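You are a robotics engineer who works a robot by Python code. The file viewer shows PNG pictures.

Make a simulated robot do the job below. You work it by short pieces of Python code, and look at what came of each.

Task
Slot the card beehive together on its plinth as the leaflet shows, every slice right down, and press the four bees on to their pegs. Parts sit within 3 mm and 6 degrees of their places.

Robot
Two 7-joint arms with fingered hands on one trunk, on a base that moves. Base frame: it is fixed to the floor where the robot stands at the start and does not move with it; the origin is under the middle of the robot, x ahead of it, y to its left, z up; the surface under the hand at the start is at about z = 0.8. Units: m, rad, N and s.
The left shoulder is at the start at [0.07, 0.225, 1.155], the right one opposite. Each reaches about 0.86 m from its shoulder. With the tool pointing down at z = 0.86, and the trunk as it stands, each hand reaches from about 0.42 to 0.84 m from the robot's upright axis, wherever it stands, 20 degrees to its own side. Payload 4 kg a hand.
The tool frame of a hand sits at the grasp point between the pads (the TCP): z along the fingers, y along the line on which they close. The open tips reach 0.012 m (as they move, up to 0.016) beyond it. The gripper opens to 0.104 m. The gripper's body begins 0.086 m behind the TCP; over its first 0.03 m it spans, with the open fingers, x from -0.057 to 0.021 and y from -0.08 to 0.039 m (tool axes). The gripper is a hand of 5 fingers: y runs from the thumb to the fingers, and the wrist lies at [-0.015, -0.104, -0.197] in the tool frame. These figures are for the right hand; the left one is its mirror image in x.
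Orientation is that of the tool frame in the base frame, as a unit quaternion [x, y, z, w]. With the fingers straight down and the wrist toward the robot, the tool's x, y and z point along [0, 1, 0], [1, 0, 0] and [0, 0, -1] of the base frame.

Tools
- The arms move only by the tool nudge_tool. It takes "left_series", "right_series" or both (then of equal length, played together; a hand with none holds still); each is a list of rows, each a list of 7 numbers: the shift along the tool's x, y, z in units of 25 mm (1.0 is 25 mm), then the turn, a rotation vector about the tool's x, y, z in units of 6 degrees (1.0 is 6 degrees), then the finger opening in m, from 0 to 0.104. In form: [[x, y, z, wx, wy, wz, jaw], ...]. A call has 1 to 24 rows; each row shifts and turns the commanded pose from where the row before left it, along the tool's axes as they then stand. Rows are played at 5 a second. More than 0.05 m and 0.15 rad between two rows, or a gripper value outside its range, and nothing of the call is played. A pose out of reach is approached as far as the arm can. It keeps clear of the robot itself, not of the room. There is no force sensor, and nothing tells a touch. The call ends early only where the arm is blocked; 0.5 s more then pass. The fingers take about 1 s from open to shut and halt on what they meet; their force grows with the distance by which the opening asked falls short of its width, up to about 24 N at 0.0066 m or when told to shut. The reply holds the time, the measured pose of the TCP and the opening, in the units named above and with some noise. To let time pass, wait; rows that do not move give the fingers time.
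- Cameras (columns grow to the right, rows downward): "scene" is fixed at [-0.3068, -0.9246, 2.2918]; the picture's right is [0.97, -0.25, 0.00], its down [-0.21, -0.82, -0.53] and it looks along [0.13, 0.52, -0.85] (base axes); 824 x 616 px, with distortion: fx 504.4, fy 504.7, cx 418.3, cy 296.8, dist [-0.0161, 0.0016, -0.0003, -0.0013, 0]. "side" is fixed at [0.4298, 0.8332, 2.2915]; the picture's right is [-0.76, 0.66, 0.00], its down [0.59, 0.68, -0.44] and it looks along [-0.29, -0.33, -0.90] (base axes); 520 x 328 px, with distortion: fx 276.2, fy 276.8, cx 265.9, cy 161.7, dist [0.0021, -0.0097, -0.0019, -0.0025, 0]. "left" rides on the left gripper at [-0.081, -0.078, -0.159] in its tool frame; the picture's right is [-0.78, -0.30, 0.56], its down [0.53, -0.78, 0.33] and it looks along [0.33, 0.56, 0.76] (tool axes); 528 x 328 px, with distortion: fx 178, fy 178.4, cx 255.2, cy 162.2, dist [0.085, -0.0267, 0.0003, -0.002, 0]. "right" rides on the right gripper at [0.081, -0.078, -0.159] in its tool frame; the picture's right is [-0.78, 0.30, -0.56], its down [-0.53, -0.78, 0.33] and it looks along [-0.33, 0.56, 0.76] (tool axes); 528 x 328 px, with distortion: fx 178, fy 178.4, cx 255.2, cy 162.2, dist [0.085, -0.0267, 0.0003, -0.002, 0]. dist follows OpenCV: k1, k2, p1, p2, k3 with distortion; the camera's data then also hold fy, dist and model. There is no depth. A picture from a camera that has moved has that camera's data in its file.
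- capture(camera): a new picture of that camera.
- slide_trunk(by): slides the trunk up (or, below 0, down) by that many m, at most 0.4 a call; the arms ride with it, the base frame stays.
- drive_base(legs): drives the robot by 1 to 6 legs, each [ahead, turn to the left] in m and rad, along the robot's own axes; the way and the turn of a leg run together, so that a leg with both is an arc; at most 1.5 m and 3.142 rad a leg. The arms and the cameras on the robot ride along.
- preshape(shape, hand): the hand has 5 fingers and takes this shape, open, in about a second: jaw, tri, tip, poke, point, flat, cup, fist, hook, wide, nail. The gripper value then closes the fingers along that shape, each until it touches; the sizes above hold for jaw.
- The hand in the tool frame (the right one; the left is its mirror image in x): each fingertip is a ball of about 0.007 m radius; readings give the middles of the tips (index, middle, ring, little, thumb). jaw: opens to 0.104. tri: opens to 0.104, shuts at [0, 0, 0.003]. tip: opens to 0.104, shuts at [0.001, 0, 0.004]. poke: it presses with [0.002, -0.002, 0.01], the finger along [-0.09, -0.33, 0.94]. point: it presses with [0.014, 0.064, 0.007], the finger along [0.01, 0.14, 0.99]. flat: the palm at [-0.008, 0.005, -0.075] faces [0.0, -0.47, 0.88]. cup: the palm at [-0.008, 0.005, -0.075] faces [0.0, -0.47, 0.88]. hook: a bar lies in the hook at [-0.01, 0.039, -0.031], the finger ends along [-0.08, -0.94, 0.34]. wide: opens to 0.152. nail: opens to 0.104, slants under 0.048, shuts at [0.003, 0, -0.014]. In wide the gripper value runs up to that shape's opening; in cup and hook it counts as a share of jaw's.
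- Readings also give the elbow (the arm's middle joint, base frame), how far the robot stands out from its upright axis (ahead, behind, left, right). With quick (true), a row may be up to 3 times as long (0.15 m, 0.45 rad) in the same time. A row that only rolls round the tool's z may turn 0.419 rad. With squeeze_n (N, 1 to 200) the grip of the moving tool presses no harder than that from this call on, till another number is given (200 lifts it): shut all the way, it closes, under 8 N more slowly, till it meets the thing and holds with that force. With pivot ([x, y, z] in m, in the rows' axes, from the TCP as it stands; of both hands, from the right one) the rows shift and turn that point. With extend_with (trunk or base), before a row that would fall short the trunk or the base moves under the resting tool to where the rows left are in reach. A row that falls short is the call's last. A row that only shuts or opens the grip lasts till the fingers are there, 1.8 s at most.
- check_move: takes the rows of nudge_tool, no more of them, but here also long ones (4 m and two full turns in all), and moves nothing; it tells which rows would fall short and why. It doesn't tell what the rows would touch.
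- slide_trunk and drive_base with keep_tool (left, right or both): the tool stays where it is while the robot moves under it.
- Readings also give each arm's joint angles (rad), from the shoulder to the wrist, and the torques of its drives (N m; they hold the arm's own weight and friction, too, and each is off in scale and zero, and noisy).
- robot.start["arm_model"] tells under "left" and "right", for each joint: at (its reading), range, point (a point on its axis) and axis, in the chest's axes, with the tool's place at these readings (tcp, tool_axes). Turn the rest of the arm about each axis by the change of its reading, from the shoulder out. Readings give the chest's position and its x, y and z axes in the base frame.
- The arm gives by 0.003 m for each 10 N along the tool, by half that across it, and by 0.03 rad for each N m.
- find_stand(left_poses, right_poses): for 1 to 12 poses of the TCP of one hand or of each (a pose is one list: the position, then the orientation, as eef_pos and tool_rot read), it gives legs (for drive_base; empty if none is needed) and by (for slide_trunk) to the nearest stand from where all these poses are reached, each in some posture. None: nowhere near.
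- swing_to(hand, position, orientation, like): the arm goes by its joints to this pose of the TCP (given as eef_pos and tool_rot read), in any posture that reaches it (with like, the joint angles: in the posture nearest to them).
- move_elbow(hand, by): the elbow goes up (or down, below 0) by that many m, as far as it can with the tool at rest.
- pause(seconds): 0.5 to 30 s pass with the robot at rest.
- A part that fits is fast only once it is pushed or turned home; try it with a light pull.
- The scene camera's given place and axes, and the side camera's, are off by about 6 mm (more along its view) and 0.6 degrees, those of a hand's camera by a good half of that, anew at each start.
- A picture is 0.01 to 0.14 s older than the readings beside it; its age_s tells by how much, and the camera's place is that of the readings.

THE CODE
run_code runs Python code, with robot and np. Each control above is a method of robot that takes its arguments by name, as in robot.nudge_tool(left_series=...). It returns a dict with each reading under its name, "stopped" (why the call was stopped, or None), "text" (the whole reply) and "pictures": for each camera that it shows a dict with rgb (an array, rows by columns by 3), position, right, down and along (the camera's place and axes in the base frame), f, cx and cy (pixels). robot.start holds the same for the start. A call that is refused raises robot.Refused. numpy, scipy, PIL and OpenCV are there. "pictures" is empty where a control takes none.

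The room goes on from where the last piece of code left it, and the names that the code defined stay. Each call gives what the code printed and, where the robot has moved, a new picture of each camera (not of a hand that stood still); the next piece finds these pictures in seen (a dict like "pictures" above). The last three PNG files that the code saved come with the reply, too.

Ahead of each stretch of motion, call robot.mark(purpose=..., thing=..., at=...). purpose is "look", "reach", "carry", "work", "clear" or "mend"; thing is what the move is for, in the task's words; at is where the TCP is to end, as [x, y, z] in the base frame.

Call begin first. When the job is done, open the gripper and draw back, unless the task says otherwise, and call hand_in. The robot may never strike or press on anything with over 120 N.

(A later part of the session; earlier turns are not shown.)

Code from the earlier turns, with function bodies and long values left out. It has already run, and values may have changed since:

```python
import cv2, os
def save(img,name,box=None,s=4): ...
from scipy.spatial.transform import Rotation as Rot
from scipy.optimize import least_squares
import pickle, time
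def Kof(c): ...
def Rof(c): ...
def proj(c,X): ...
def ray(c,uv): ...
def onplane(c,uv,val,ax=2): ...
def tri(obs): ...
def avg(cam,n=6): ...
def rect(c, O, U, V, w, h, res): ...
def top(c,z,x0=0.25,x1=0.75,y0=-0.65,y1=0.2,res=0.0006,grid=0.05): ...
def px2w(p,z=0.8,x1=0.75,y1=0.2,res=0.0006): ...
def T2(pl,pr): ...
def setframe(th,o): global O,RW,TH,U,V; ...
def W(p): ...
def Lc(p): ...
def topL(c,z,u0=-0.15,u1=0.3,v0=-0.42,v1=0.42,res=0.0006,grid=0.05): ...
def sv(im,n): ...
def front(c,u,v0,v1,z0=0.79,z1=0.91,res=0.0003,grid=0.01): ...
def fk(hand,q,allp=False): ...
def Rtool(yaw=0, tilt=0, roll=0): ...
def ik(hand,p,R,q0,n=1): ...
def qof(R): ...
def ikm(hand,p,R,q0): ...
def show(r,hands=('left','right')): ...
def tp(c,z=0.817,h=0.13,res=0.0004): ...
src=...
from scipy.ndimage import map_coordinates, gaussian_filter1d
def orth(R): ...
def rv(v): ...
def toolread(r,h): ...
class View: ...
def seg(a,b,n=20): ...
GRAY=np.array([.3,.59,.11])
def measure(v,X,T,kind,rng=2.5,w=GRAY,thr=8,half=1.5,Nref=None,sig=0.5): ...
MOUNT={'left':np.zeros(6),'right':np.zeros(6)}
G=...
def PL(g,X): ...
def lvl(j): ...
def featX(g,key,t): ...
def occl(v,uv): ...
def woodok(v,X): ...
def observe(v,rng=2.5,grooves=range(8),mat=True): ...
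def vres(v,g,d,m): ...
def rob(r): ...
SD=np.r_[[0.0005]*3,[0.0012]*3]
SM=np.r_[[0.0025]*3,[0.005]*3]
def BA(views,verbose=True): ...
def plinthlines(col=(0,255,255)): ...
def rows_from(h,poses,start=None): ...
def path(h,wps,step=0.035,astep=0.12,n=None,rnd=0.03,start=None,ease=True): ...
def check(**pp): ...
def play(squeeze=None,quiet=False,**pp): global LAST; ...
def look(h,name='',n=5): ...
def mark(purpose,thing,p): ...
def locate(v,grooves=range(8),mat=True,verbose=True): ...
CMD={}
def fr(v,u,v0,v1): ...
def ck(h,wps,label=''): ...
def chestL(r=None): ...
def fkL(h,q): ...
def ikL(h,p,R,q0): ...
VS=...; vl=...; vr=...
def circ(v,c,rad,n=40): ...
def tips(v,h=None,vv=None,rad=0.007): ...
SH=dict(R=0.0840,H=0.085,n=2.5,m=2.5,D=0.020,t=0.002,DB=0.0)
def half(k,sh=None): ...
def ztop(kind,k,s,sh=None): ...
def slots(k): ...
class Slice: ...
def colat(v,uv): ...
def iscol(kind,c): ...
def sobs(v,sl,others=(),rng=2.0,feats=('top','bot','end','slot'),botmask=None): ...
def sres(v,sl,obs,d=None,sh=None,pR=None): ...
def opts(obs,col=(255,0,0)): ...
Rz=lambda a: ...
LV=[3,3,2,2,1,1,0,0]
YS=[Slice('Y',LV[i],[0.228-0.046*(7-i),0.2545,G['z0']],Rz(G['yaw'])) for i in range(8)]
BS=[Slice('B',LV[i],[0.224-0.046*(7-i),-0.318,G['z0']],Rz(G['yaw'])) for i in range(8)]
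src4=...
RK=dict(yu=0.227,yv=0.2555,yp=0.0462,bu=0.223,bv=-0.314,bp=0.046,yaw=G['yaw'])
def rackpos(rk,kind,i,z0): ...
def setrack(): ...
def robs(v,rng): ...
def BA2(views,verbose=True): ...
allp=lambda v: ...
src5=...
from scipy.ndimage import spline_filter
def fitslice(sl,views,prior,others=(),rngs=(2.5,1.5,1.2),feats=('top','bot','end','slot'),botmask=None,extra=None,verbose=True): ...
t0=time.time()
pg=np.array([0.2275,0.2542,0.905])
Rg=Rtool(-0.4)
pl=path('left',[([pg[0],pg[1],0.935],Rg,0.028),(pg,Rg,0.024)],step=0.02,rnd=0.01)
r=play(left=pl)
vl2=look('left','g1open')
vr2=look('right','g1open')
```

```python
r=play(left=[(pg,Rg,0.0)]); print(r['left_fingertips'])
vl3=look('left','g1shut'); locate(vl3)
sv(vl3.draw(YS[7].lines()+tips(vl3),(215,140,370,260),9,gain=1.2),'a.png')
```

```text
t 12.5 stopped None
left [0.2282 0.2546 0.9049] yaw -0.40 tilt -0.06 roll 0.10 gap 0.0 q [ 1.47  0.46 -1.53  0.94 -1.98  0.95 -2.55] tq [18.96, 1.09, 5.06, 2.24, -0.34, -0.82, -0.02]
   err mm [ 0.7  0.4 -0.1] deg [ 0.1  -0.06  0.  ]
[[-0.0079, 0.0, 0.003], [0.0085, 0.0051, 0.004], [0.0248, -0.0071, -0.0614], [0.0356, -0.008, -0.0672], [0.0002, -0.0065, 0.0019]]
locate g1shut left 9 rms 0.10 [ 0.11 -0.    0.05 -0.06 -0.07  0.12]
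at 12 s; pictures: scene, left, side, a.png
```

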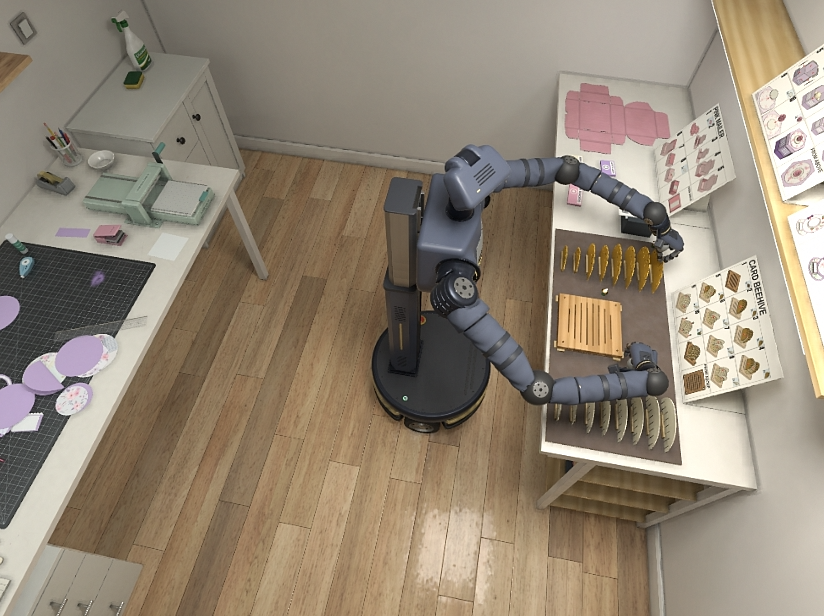

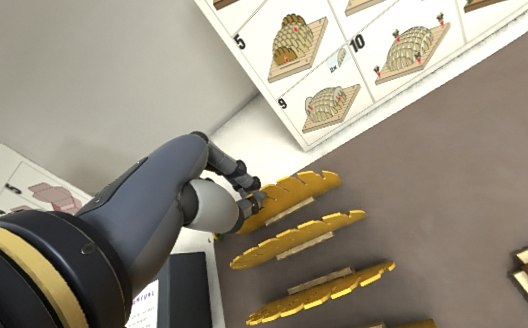

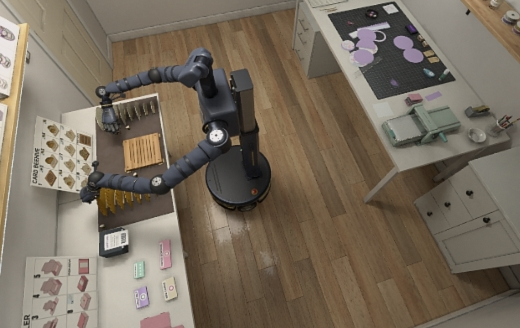

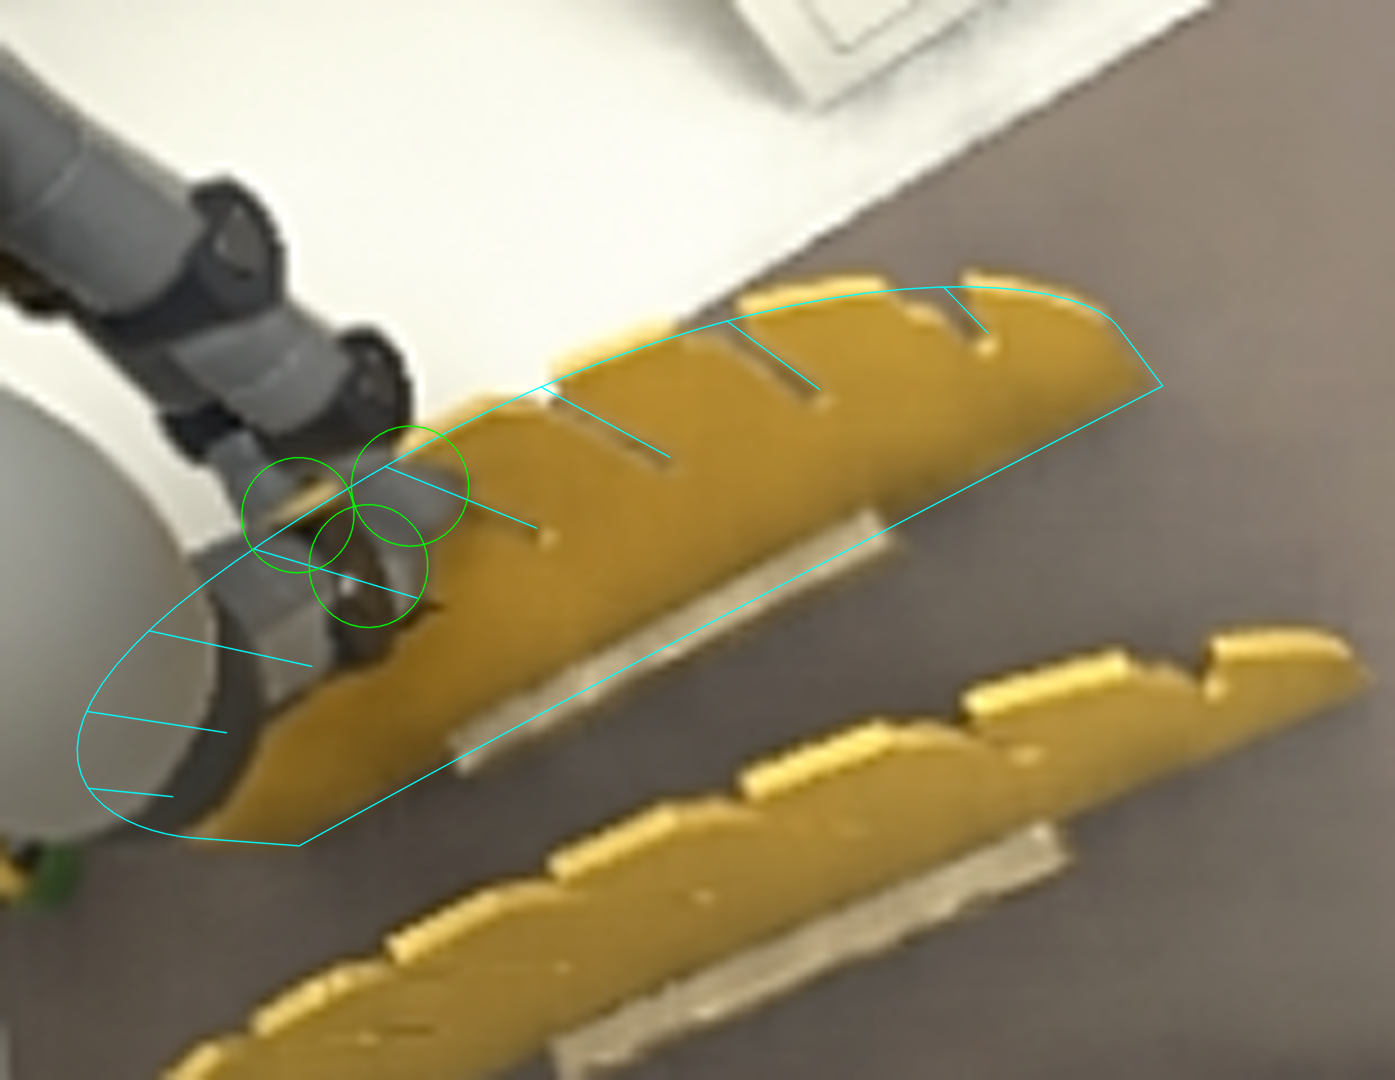

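```python
def inplane(v,sl,face=-1,s0=-0.09,s1=0.09,z0=-0.01,z1=0.115,res=0.00015):
    O=sl.p+sl.R@np.array([face*SH['t']/2,s1,z1])
    return v._ticks(v.rect(O,-sl.R[:,1],-sl.R[:,2],s1-s0,z1-z0,res),s1,s0,z1,z0,res,0.01)
sv(inplane(vl2,YS[7]),'a.png'); sv(inplane(vl3,YS[7]),'b.png'); sv(inplane(vl2,YS[5],1),'c.png')
print(vl2.tool()[0],vl3.tool()[0])
```

```text
[0.2272 0.2532 0.9049] [0.2277 0.2533 0.9049]
at 12 s; pictures: a.png, b.png, c.png
```

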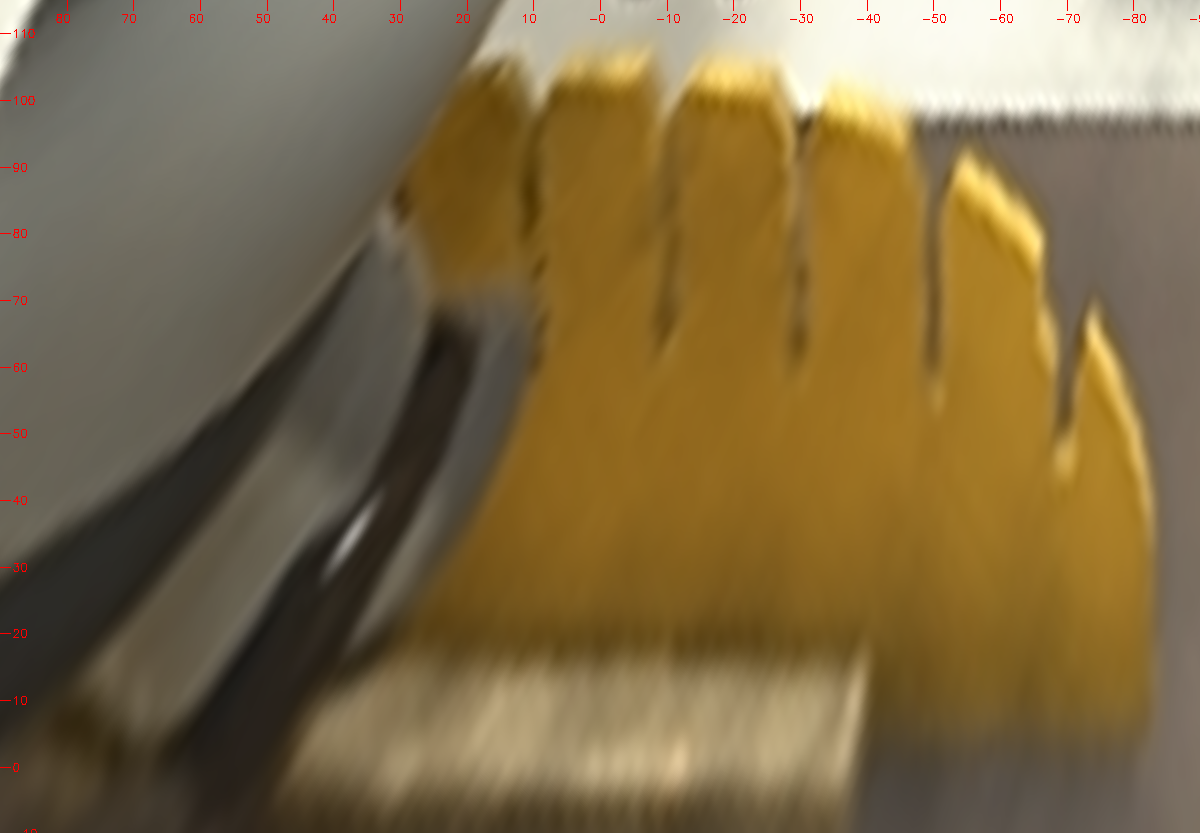

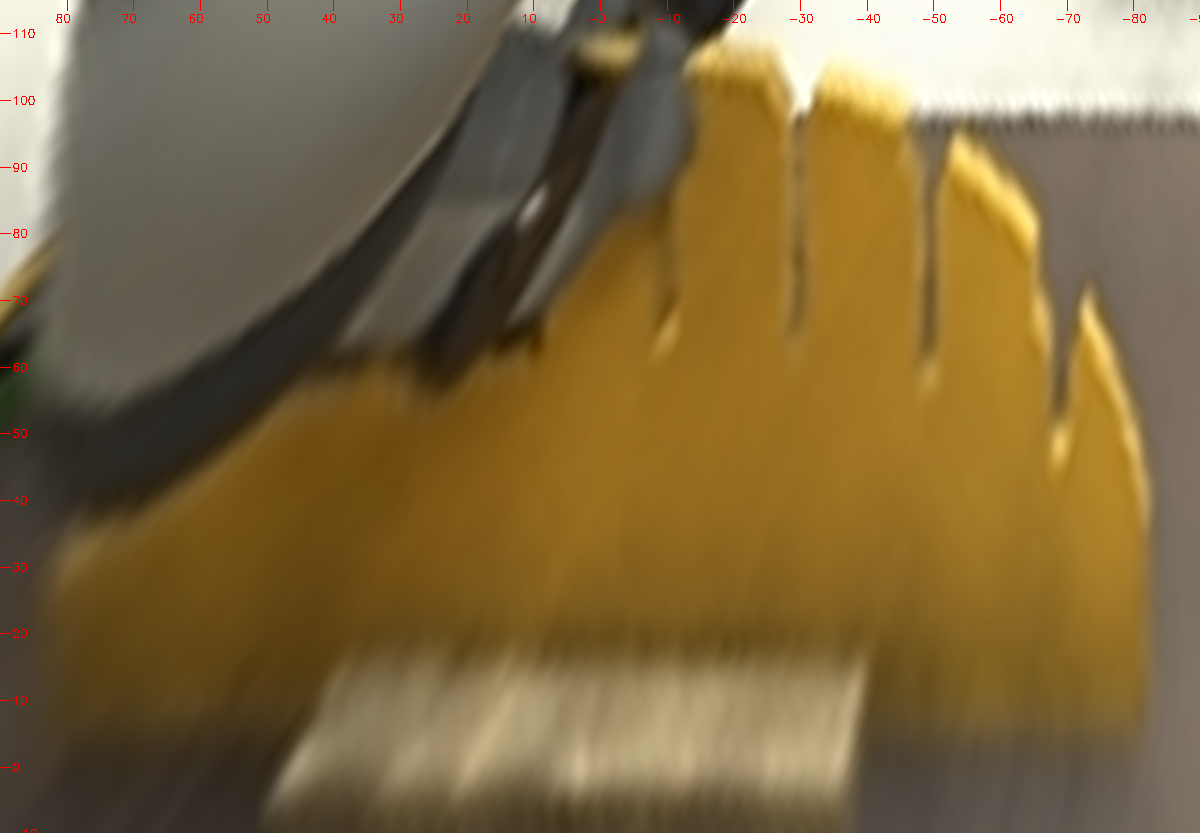

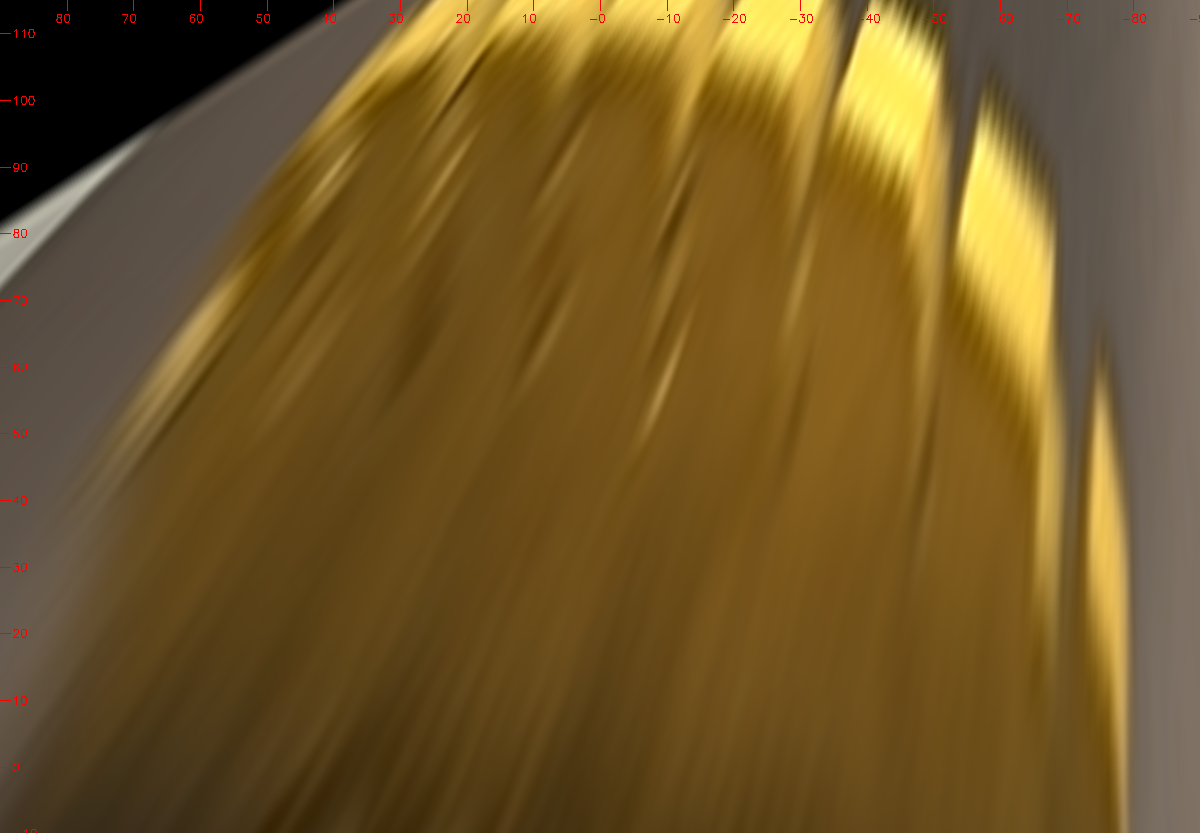

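```python
pg=np.array([0.2275,0.2597,0.903])
mark('mend','largest yellow slice',pg)
r=play(left=[(CMD['left'][0],Rg,0.012)],squeeze=10); print(r['left_fingertips'])
r=play(left=[(pg,Rg,0.012),(pg,Rg,0.012),(pg,Rg,0.0)]); print(r['left_fingertips'])
vl3=look('left','g1shut'); locate(vl3)
sv(vl3.draw(YS[7].lines()+tips(vl3),(215,140,370,260),9,gain=1.2),'a.png'); sv(inplane(vl3,YS[7]),'b.png')
```

```text
t 14.0 stopped None
left [0.2282 0.254  0.9051] yaw -0.40 tilt -0.06 roll 0.10 gap 0.0132 q [ 1.47  0.46 -1.53  0.94 -1.98  0.95 -2.56] tq [19.62, 0.92, 5.59, 1.37, -0.39, -0.85, -0.05]
   err mm [ 0.7 -0.2  0.1] deg [ 0.1  -0.06  0.  ]
[[-0.0075, 0.0136, 0.0029], [0.0078, 0.0143, 0.0032], [0.0236, -0.0081, -0.0571], [0.0378, -0.0078, -0.0627], [0.0004, -0.0136, 0.0032]]
t 15.6 stopped None
left [0.2268 0.2604 0.9028] yaw -0.34 tilt -0.06 roll 0.10 gap 0.0 q [ 1.46  0.47 -1.53  0.94 -1.98  0.94 -2.57] tq [19.1, 0.58, 5.88, 1.9, -0.47, -0.93, -0.12]
   err mm [-0.7  0.7 -0.2] deg [ 0.1  -0.06  0.06]
[[-0.0083, 0.0062, 0.0044], [0.0085, 0.006, 0.0042], [0.0255, -0.0076, -0.0578], [0.0362, -0.0078, -0.0644], [-0.0003, -0.0057, 0.0028]]
locate g1shut left 9 rms 0.12 [ 0.    0.    0.    0.01 -0.   -0.03]
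at 16 s; pictures: scene, left, side, a.png, b.png
```

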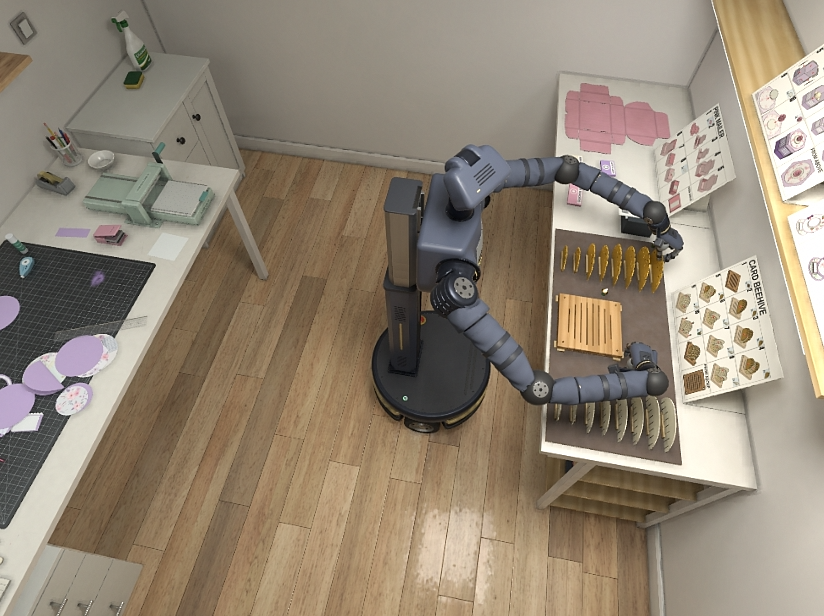

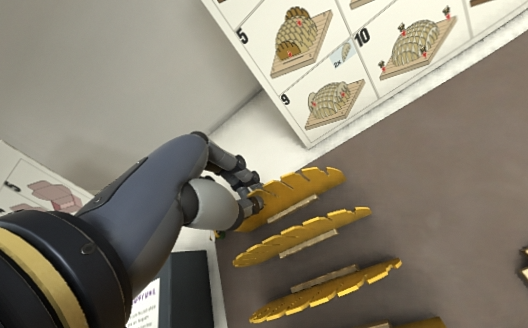

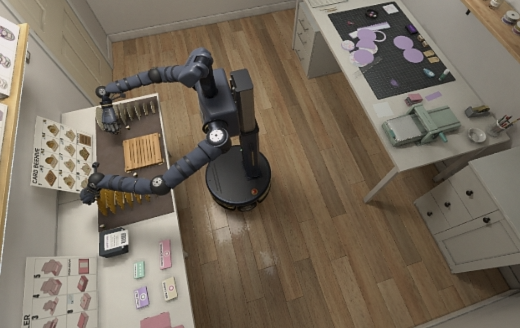

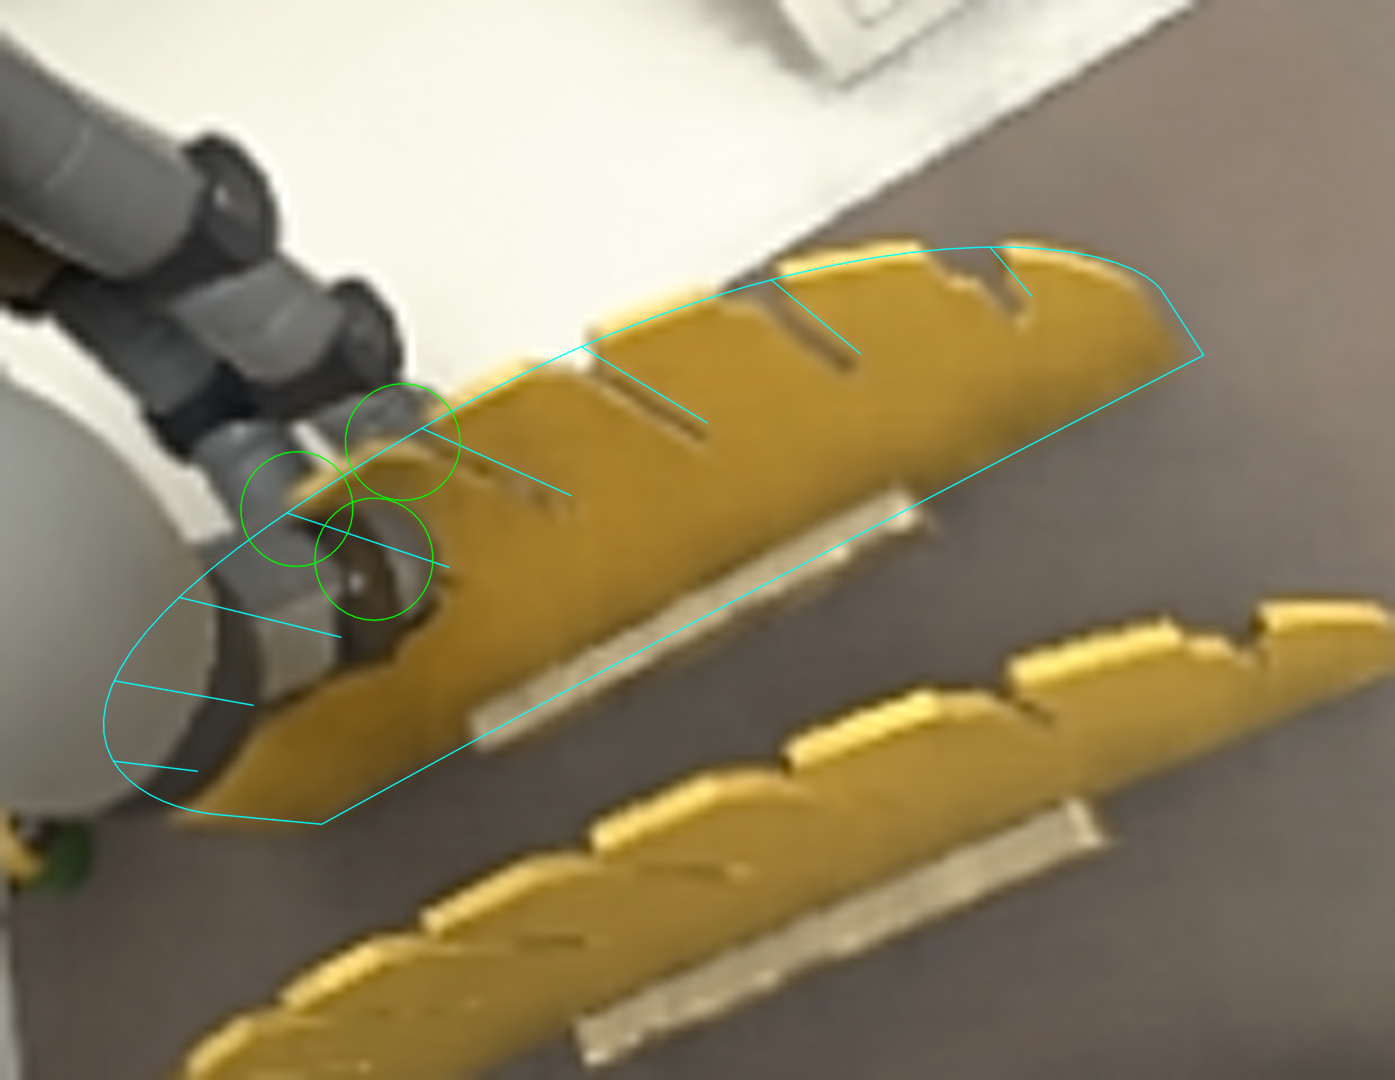

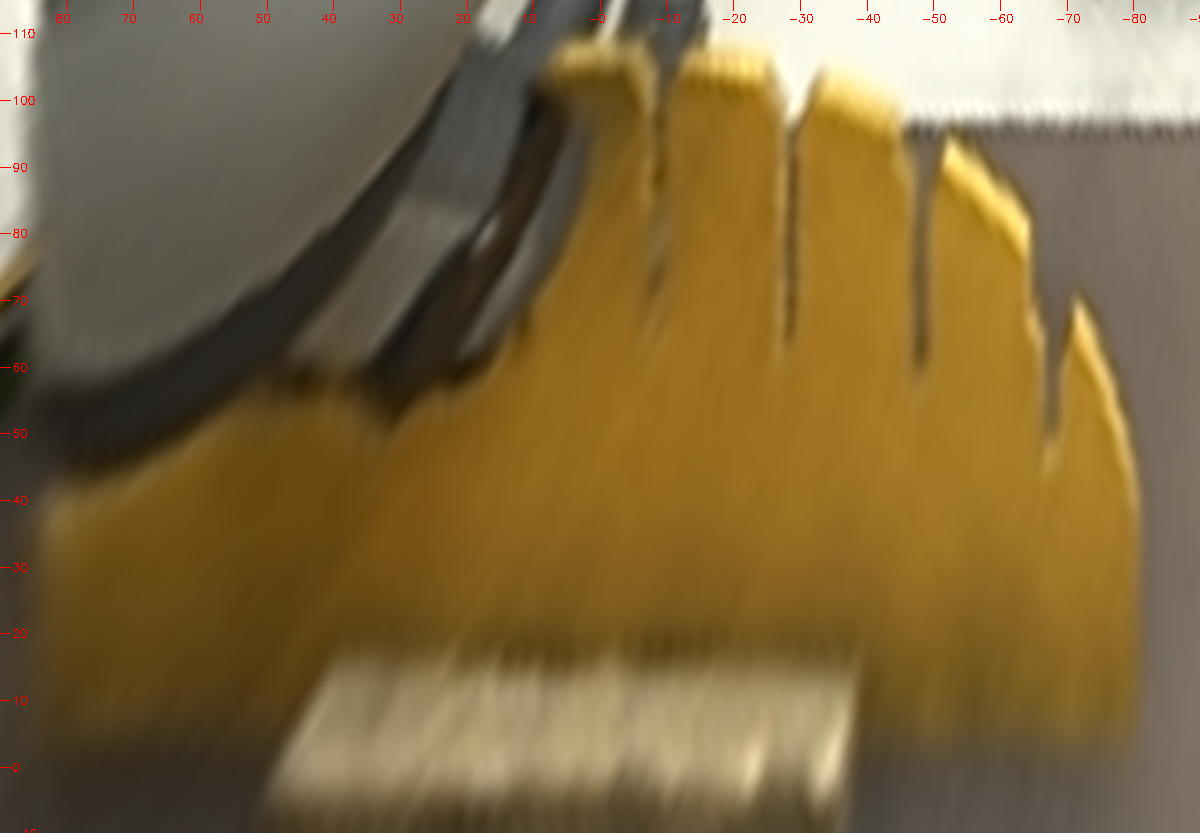

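```python
fitslice(YS[7],[vl3],[.001,.002,.001,.003,.01,.01],YS,botmask=lambda s:abs(s)>0.048)
pt,Rt=vl3.tool(); held=(Rt.T@(YS[7].p-pt),Rt.T@YS[7].R); print(held[0])
gpos=lambda j: featX(G,('g',j),np.zeros(1))[0]
Rp=Rtool(np.degrees(G['yaw']))
ph=gpos(4)+[0,0,0.020]-Rp@held[0]; print(ph)
mark('carry','largest yellow slice',ph)
up=path('left',[(pg+[0,0,0.022],Rg,0)],n=3,ease=False)
pl=up+path('left',[(pg+[0,0,0.056],Rg,0),([0.215,0.075,pg[2]+0.056],Rg,0),([ph[0]+0.02,ph[1]+0.005,pg[2]+0.056],Rp,0),(ph,Rp,0)],step=0.03,start=up[-1],rnd=0.025)
print(len(pl)); 
r=play(left=pl); print(r['left_fingertips'])
vl4=look('left','hov1'); vr4=look('right','hov1'); vr4.d=vr.d.copy()
save(vl4.rgb,'a.png',(200,100,420,328),6); save(vr4.rgb,'b.png',(40,0,300,200),5)
```

```text
p [225.6 255.9 806.5] yaw 0.30 lean 1.42 roll 0.05 top [228.2 255.9 910.2] n [49] rms [1.15] sd [0.2 0.2 0.6 2.5 2.8 1.9]
[-0.0044 -0.0014  0.0966]
[0.0088 0.001  0.9454]
22
t 20.4 stopped None
left [ 0.0095 -0.0004  0.9454] yaw -0.34 tilt -0.06 roll 0.10 gap 0.0 q [ 1.59  0.24 -1.62  1.74 -2.21  1.48 -1.61] tq [15.97, 0.29, 7.22, 0.8, -0.84, -0.36, -0.14]
   err mm [ 0.7 -1.3 -0. ] deg [ 0.1  -0.06  0.13]
[[-0.0083, 0.0062, 0.0044], [0.0087, 0.005, 0.0032], [0.025, -0.004, -0.0652], [0.0371, -0.0064, -0.0705], [-0.0007, -0.0063, 0.0027]]
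at 20 s; pictures: scene, left, side, a.png, b.png
```

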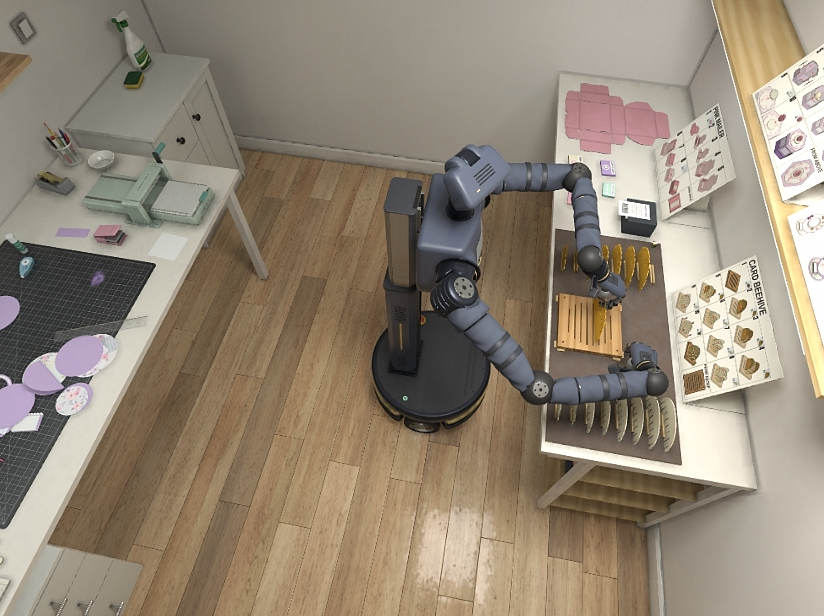

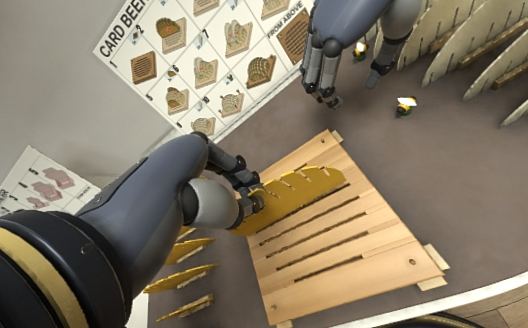

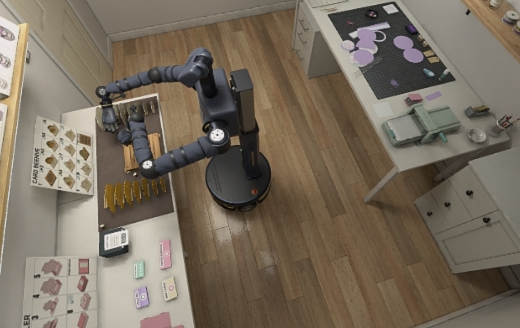

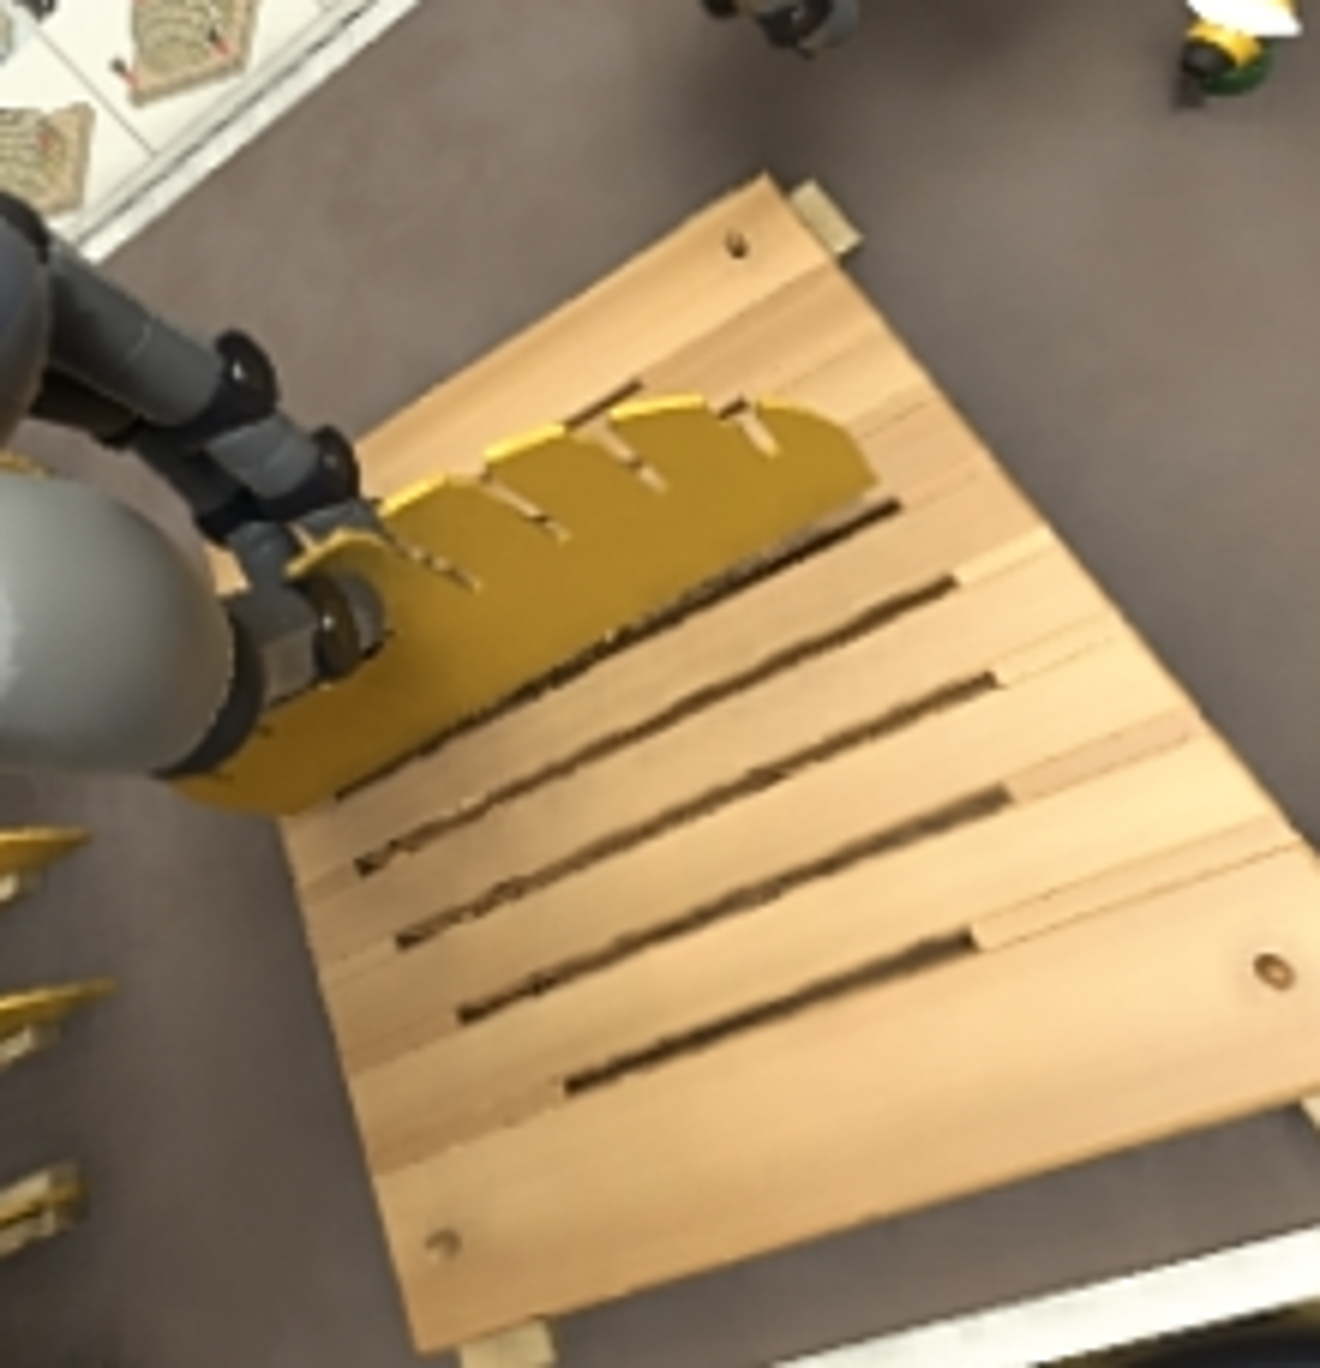

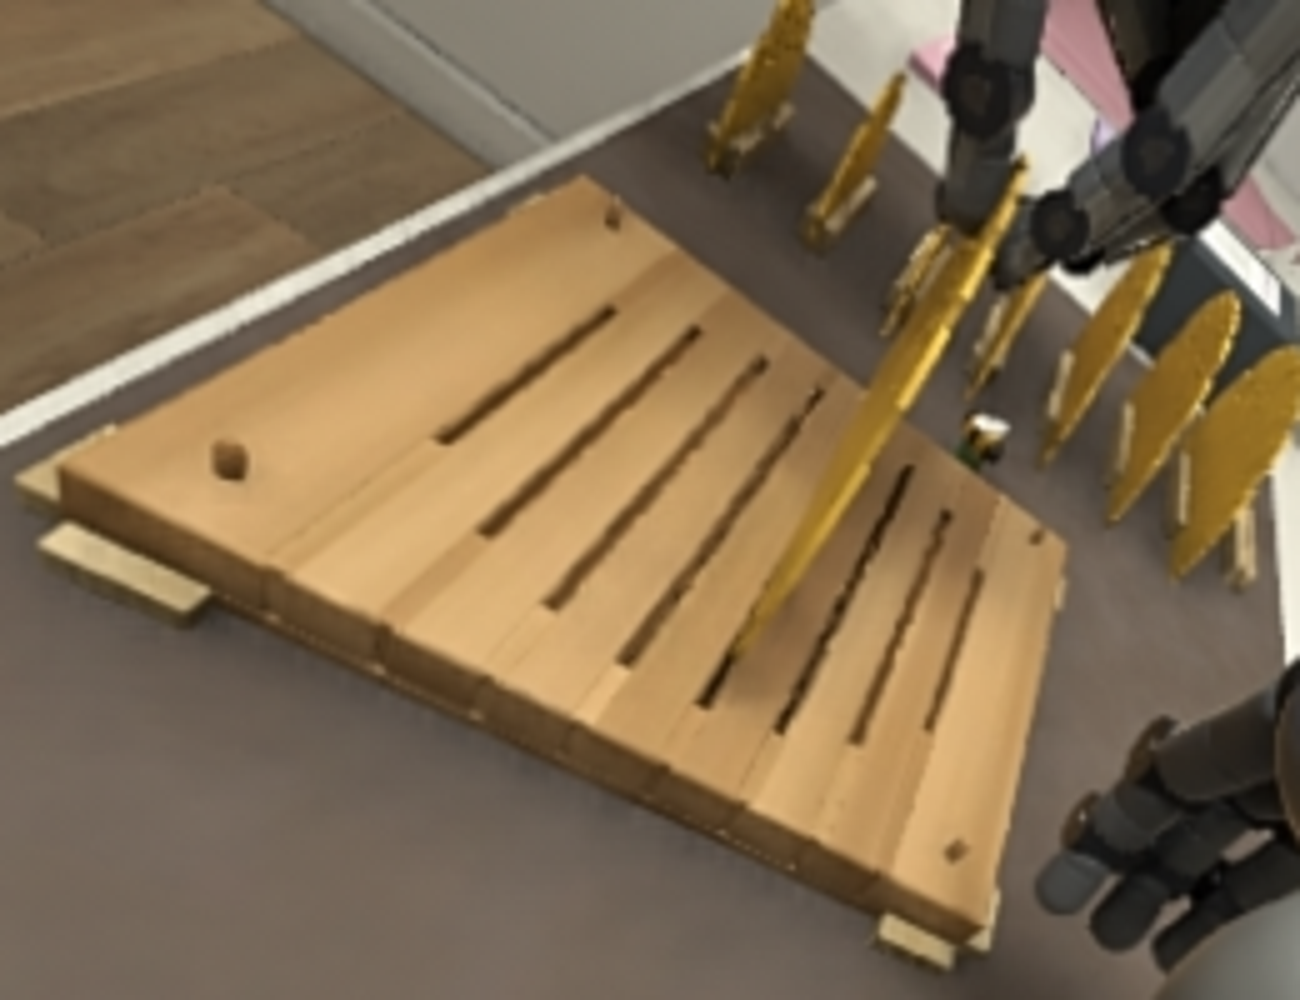

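```python
import matplotlib; matplotlib.use('Agg'); import matplotlib.pyplot as plt
```

```text
Traceback (most recent call last):
  File "code27", line 2, in <module>
    import matplotlib; matplotlib.use('Agg'); import matplotlib.pyplot as plt
    ^^^^^^^^^^^^^^^^^
ModuleNotFoundError: No module named 'matplotlib'
at 20 s; pictures: none, as the robot has not moved
```

```python
SH.update(R=0.0836,H=0.0825,n=2.5,m=2.5,D=0.020,DB=0.0,t=0.0026)
# cache spline coefficients
_src=src[src.index('def measure'):].replace("g=v.f@np.asarray(w,np.float32); H,Wd=g.shape","g=coef(v,w); H,Wd=g.shape").replace("order=3,mode='nearest')","order=3,mode='nearest',prefilter=False)")
def coef(v,w):
    k=tuple(np.round(w,3)); c=v.__dict__.setdefault('_c',{})
    if k not in c: c[k]=spline_filter(v.f@np.asarray(w,np.float32),3,mode='nearest')
    return c[k]
exec(_src)
def capsule_mask(v,h,pose,tips_,own):
    p,R=pose; m=np.zeros(v.rgb.shape[:2],np.uint8); sx=1 if h=='right' else -1
    T=np.array(tips_); ch=[]
    for i in(0,1):
        a=T[i]; ch.append([(a,.009),(a+[0,.014,-.012],.011),(a+[0,.025,-.036],.012),(np.array([a[0],.035,-.08]),.014)])
    a=T[4]; ch.append([(a,.010),(a+[0,-.013,-.019],.011),(a+[0,-.02,-.054],.017),(np.array([0,-.03,-.075]),.022),(np.array([0,-.025,-.105]),.02)])
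    ch.append([(np.array([-.005*sx,.025,-.085]),.022),(np.array([-.005*sx,-.03,-.125]),.03)])
    ch.append([(T[2],.012),(T[2]+[0,.025,.005],.014),(np.array([T[2][0],.025,-.08]),.014)])
    for c in ch:
        for (a,ra),(b,rb) in zip(c[:-1],c[1:]):
            q=np.vstack([v.P(circ(v,p+R@a,ra,16)),v.P(circ(v,p+R@b,rb,16))]).clip(-3000,3000)
            cv2.fillConvexPoly(m,cv2.convexHull(q.round().astype(np.int32)),1)
    return m
def setmask(v,other=None,slices=()):
    m=np.zeros(v.rgb.shape[:2],np.uint8)
    for h in('left','right'):
        pose=v.tool() if h==v.h else toolread(v.r,h)
        m|=capsule_mask(v,h,pose,v.r[h+'_fingertips'],h==v.h)
    v.hmask=m.copy()
    s2=np.zeros_like(m)
    for s in slices:
        for f in(-1,1): cv2.fillPoly(s2,[v.P(s.lines(face=f,sl=False)[0][0]).clip(-3000,3000).round().astype(np.int32)],1)
    v.mask=m|cv2.dilate(s2,np.ones((7,7),np.uint8))
pt,Rt=vl4.tool(); cur=Slice('Y',0,pt+Rt@held[0],Rt@held[1])
for v in(vl4,vr4): setmask(v,slices=[cur]); locate(v)
VS+=[vl4,vr4]
t0=time.time()
for it in range(2):
    for v in VS: observe(v,1.5)
    BA(VS,it==1)
print(time.time()-t0)
def gprof(v,j,vs):
    o=np.arange(-.006,.0061,.0005); X=featX(G,('g',j),vs)[:,None,:]+o[None,:,None]*np.array([1,0,0]); uv=v.P(X)
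    return map_coordinates(coef(v,GRAY),[uv[...,1],uv[...,0]],order=3,prefilter=False,mode='nearest').mean(0)
for v in(vl4,vr):
    print(v.name,v.cam()[0])
    for j in range(8 if v is vr else 4): print(j,gprof(v,j,np.linspace(-.9,.0,60)*G['L%d'%lvl(j)]).round().astype(int))
im=vl4.rgb.copy(); im[vl4.hmask>0]//=2; save(im,'a.png',(100,60,460,328),4)
```

```text
locate hov1 left 101 rms 0.52 [-0.19  0.51 -0.01  0.29  1.12 -0.45]
locate hov1 right 129 rms 0.47 [-0.11  0.46 -0.14 -0.02  0.69 -0.63]
{'cu': '-2.58+-0.59', 'cv': '-3.36+-0.69', 'yaw': '-7.68+-2.03', 'zt': '828.87+-1.74', 'p': '19.99+-0.04', 'L0': '83.77+-0.22', 'L1': '78.91+-0.21', 'L2': '68.21+-0.19', 'L3': '47.68+-0.16', 'a': '104.61+-0.21', 'z0': '806.00+-1.78', 'mf': '272.86+-0.93', 'mn': '-127.45+-0.58', 'mr': '-423.21+-0.84', 'myaw': '-7.48+-2.09'}
mount [-3.3217  0.108   1.1726  4.1651 -3.3628  3.6829] [0.8688 0.8427 1.7275 1.5827 1.5895 2.0454] 
 [-1.0859  0.0819 -1.3305 -3.7167  3.4586  1.6068] [0.7188 0.7384 1.7007 1.1164 1.1575 2.0584]
s0 left 133 rms 0.32 [ 0.35 -0.08 -0.11  0.06 -0.55  0.73]
s0 right 167 rms 0.27 [-0.14 -0.05  0.1   0.08 -0.21  1.07]
s1 left 175 rms 0.27 [ 0.15 -0.17  0.11 -0.1  -0.18 -0.38]
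s1 right 96 rms 0.31 [ 0.06 -0.06  0.04 -0.51 -0.39  0.82]
r1 right 157 rms 0.31 [ 0.14 -0.52 -0.02 -0.7   0.01 -0.68]
h1 left 10 rms 0.17 [-0.22 -0.   -0.09  0.09  0.24 -0.23]
r2 right 154 rms 0.35 [-0.03  0.31  0.03  0.42  0.62 -0.61]
hov1 left 101 rms 0.50 [-0.2   0.25  0.03  0.14  0.69 -0.27]
hov1 right 129 rms 0.47 [-0.11  0.31 -0.1  -0.04  0.62 -0.47]
14.92961049079895
hov1 [-0.0701 -0.0842  1.1032]
0 [204 204 204 204 204 200 190 171 146 120  97  81  73  76  91 117 148 175 194 204 206 205 204 203 203]
1 [214 214 215 216 217 216 208 189 160 129 104  90  86  90 103 123 148 171 187 197 201 201 200 200 200]
2 [210 210 211 212 215 214 206 186 157 128 105  91  85  88 101 124 149 173 189 198 201 202 201 201 201]
3 [194 194 194 196 198 198 191 172 144 115  90  75  69  74  89 111 135 158 175 186 189 188 185 183 182]
r2 [ 0.0056 -0.2581  1.0251]
0 [193 192 192 191 190 185 174 158 139 116  93  73  63  70  92 125 157 180 192 195 195 194 193 193 193]
1 [204 205 206 208 208 204 193 175 151 124  99  81  75  82 101 128 155 176 188 192 193 192 192 192 193]
2 [202 203 204 206 206 203 193 175 151 126 104  89  85  91 107 131 157 179 193 199 200 200 200 200 200]
3 [198 198 199 201 202 201 194 178 155 130 108  93  84  83  94 117 144 166 180 185 185 183 181 180 179]
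4 [177 177 178 180 181 179 172 157 134 107  82  63  56  62  81 106 133 155 171 179 182 181 180 178 177]
5 [176 177 178 179 179 176 167 152 130 104  79  60  55  64  86 115 146 173 192 204 210 211 211 209 208]
6 [197 196 195 195 194 191 181 165 144 120 100  85  80  85 100 121 144 164 179 187 190 189 187 184 181]
7 [172 173 174 175 175 172 166 155 141 124 109  97  93  98 111 130 151 170 186 197 203 207 208 208 207]
at 20 s; pictures: a.png
```

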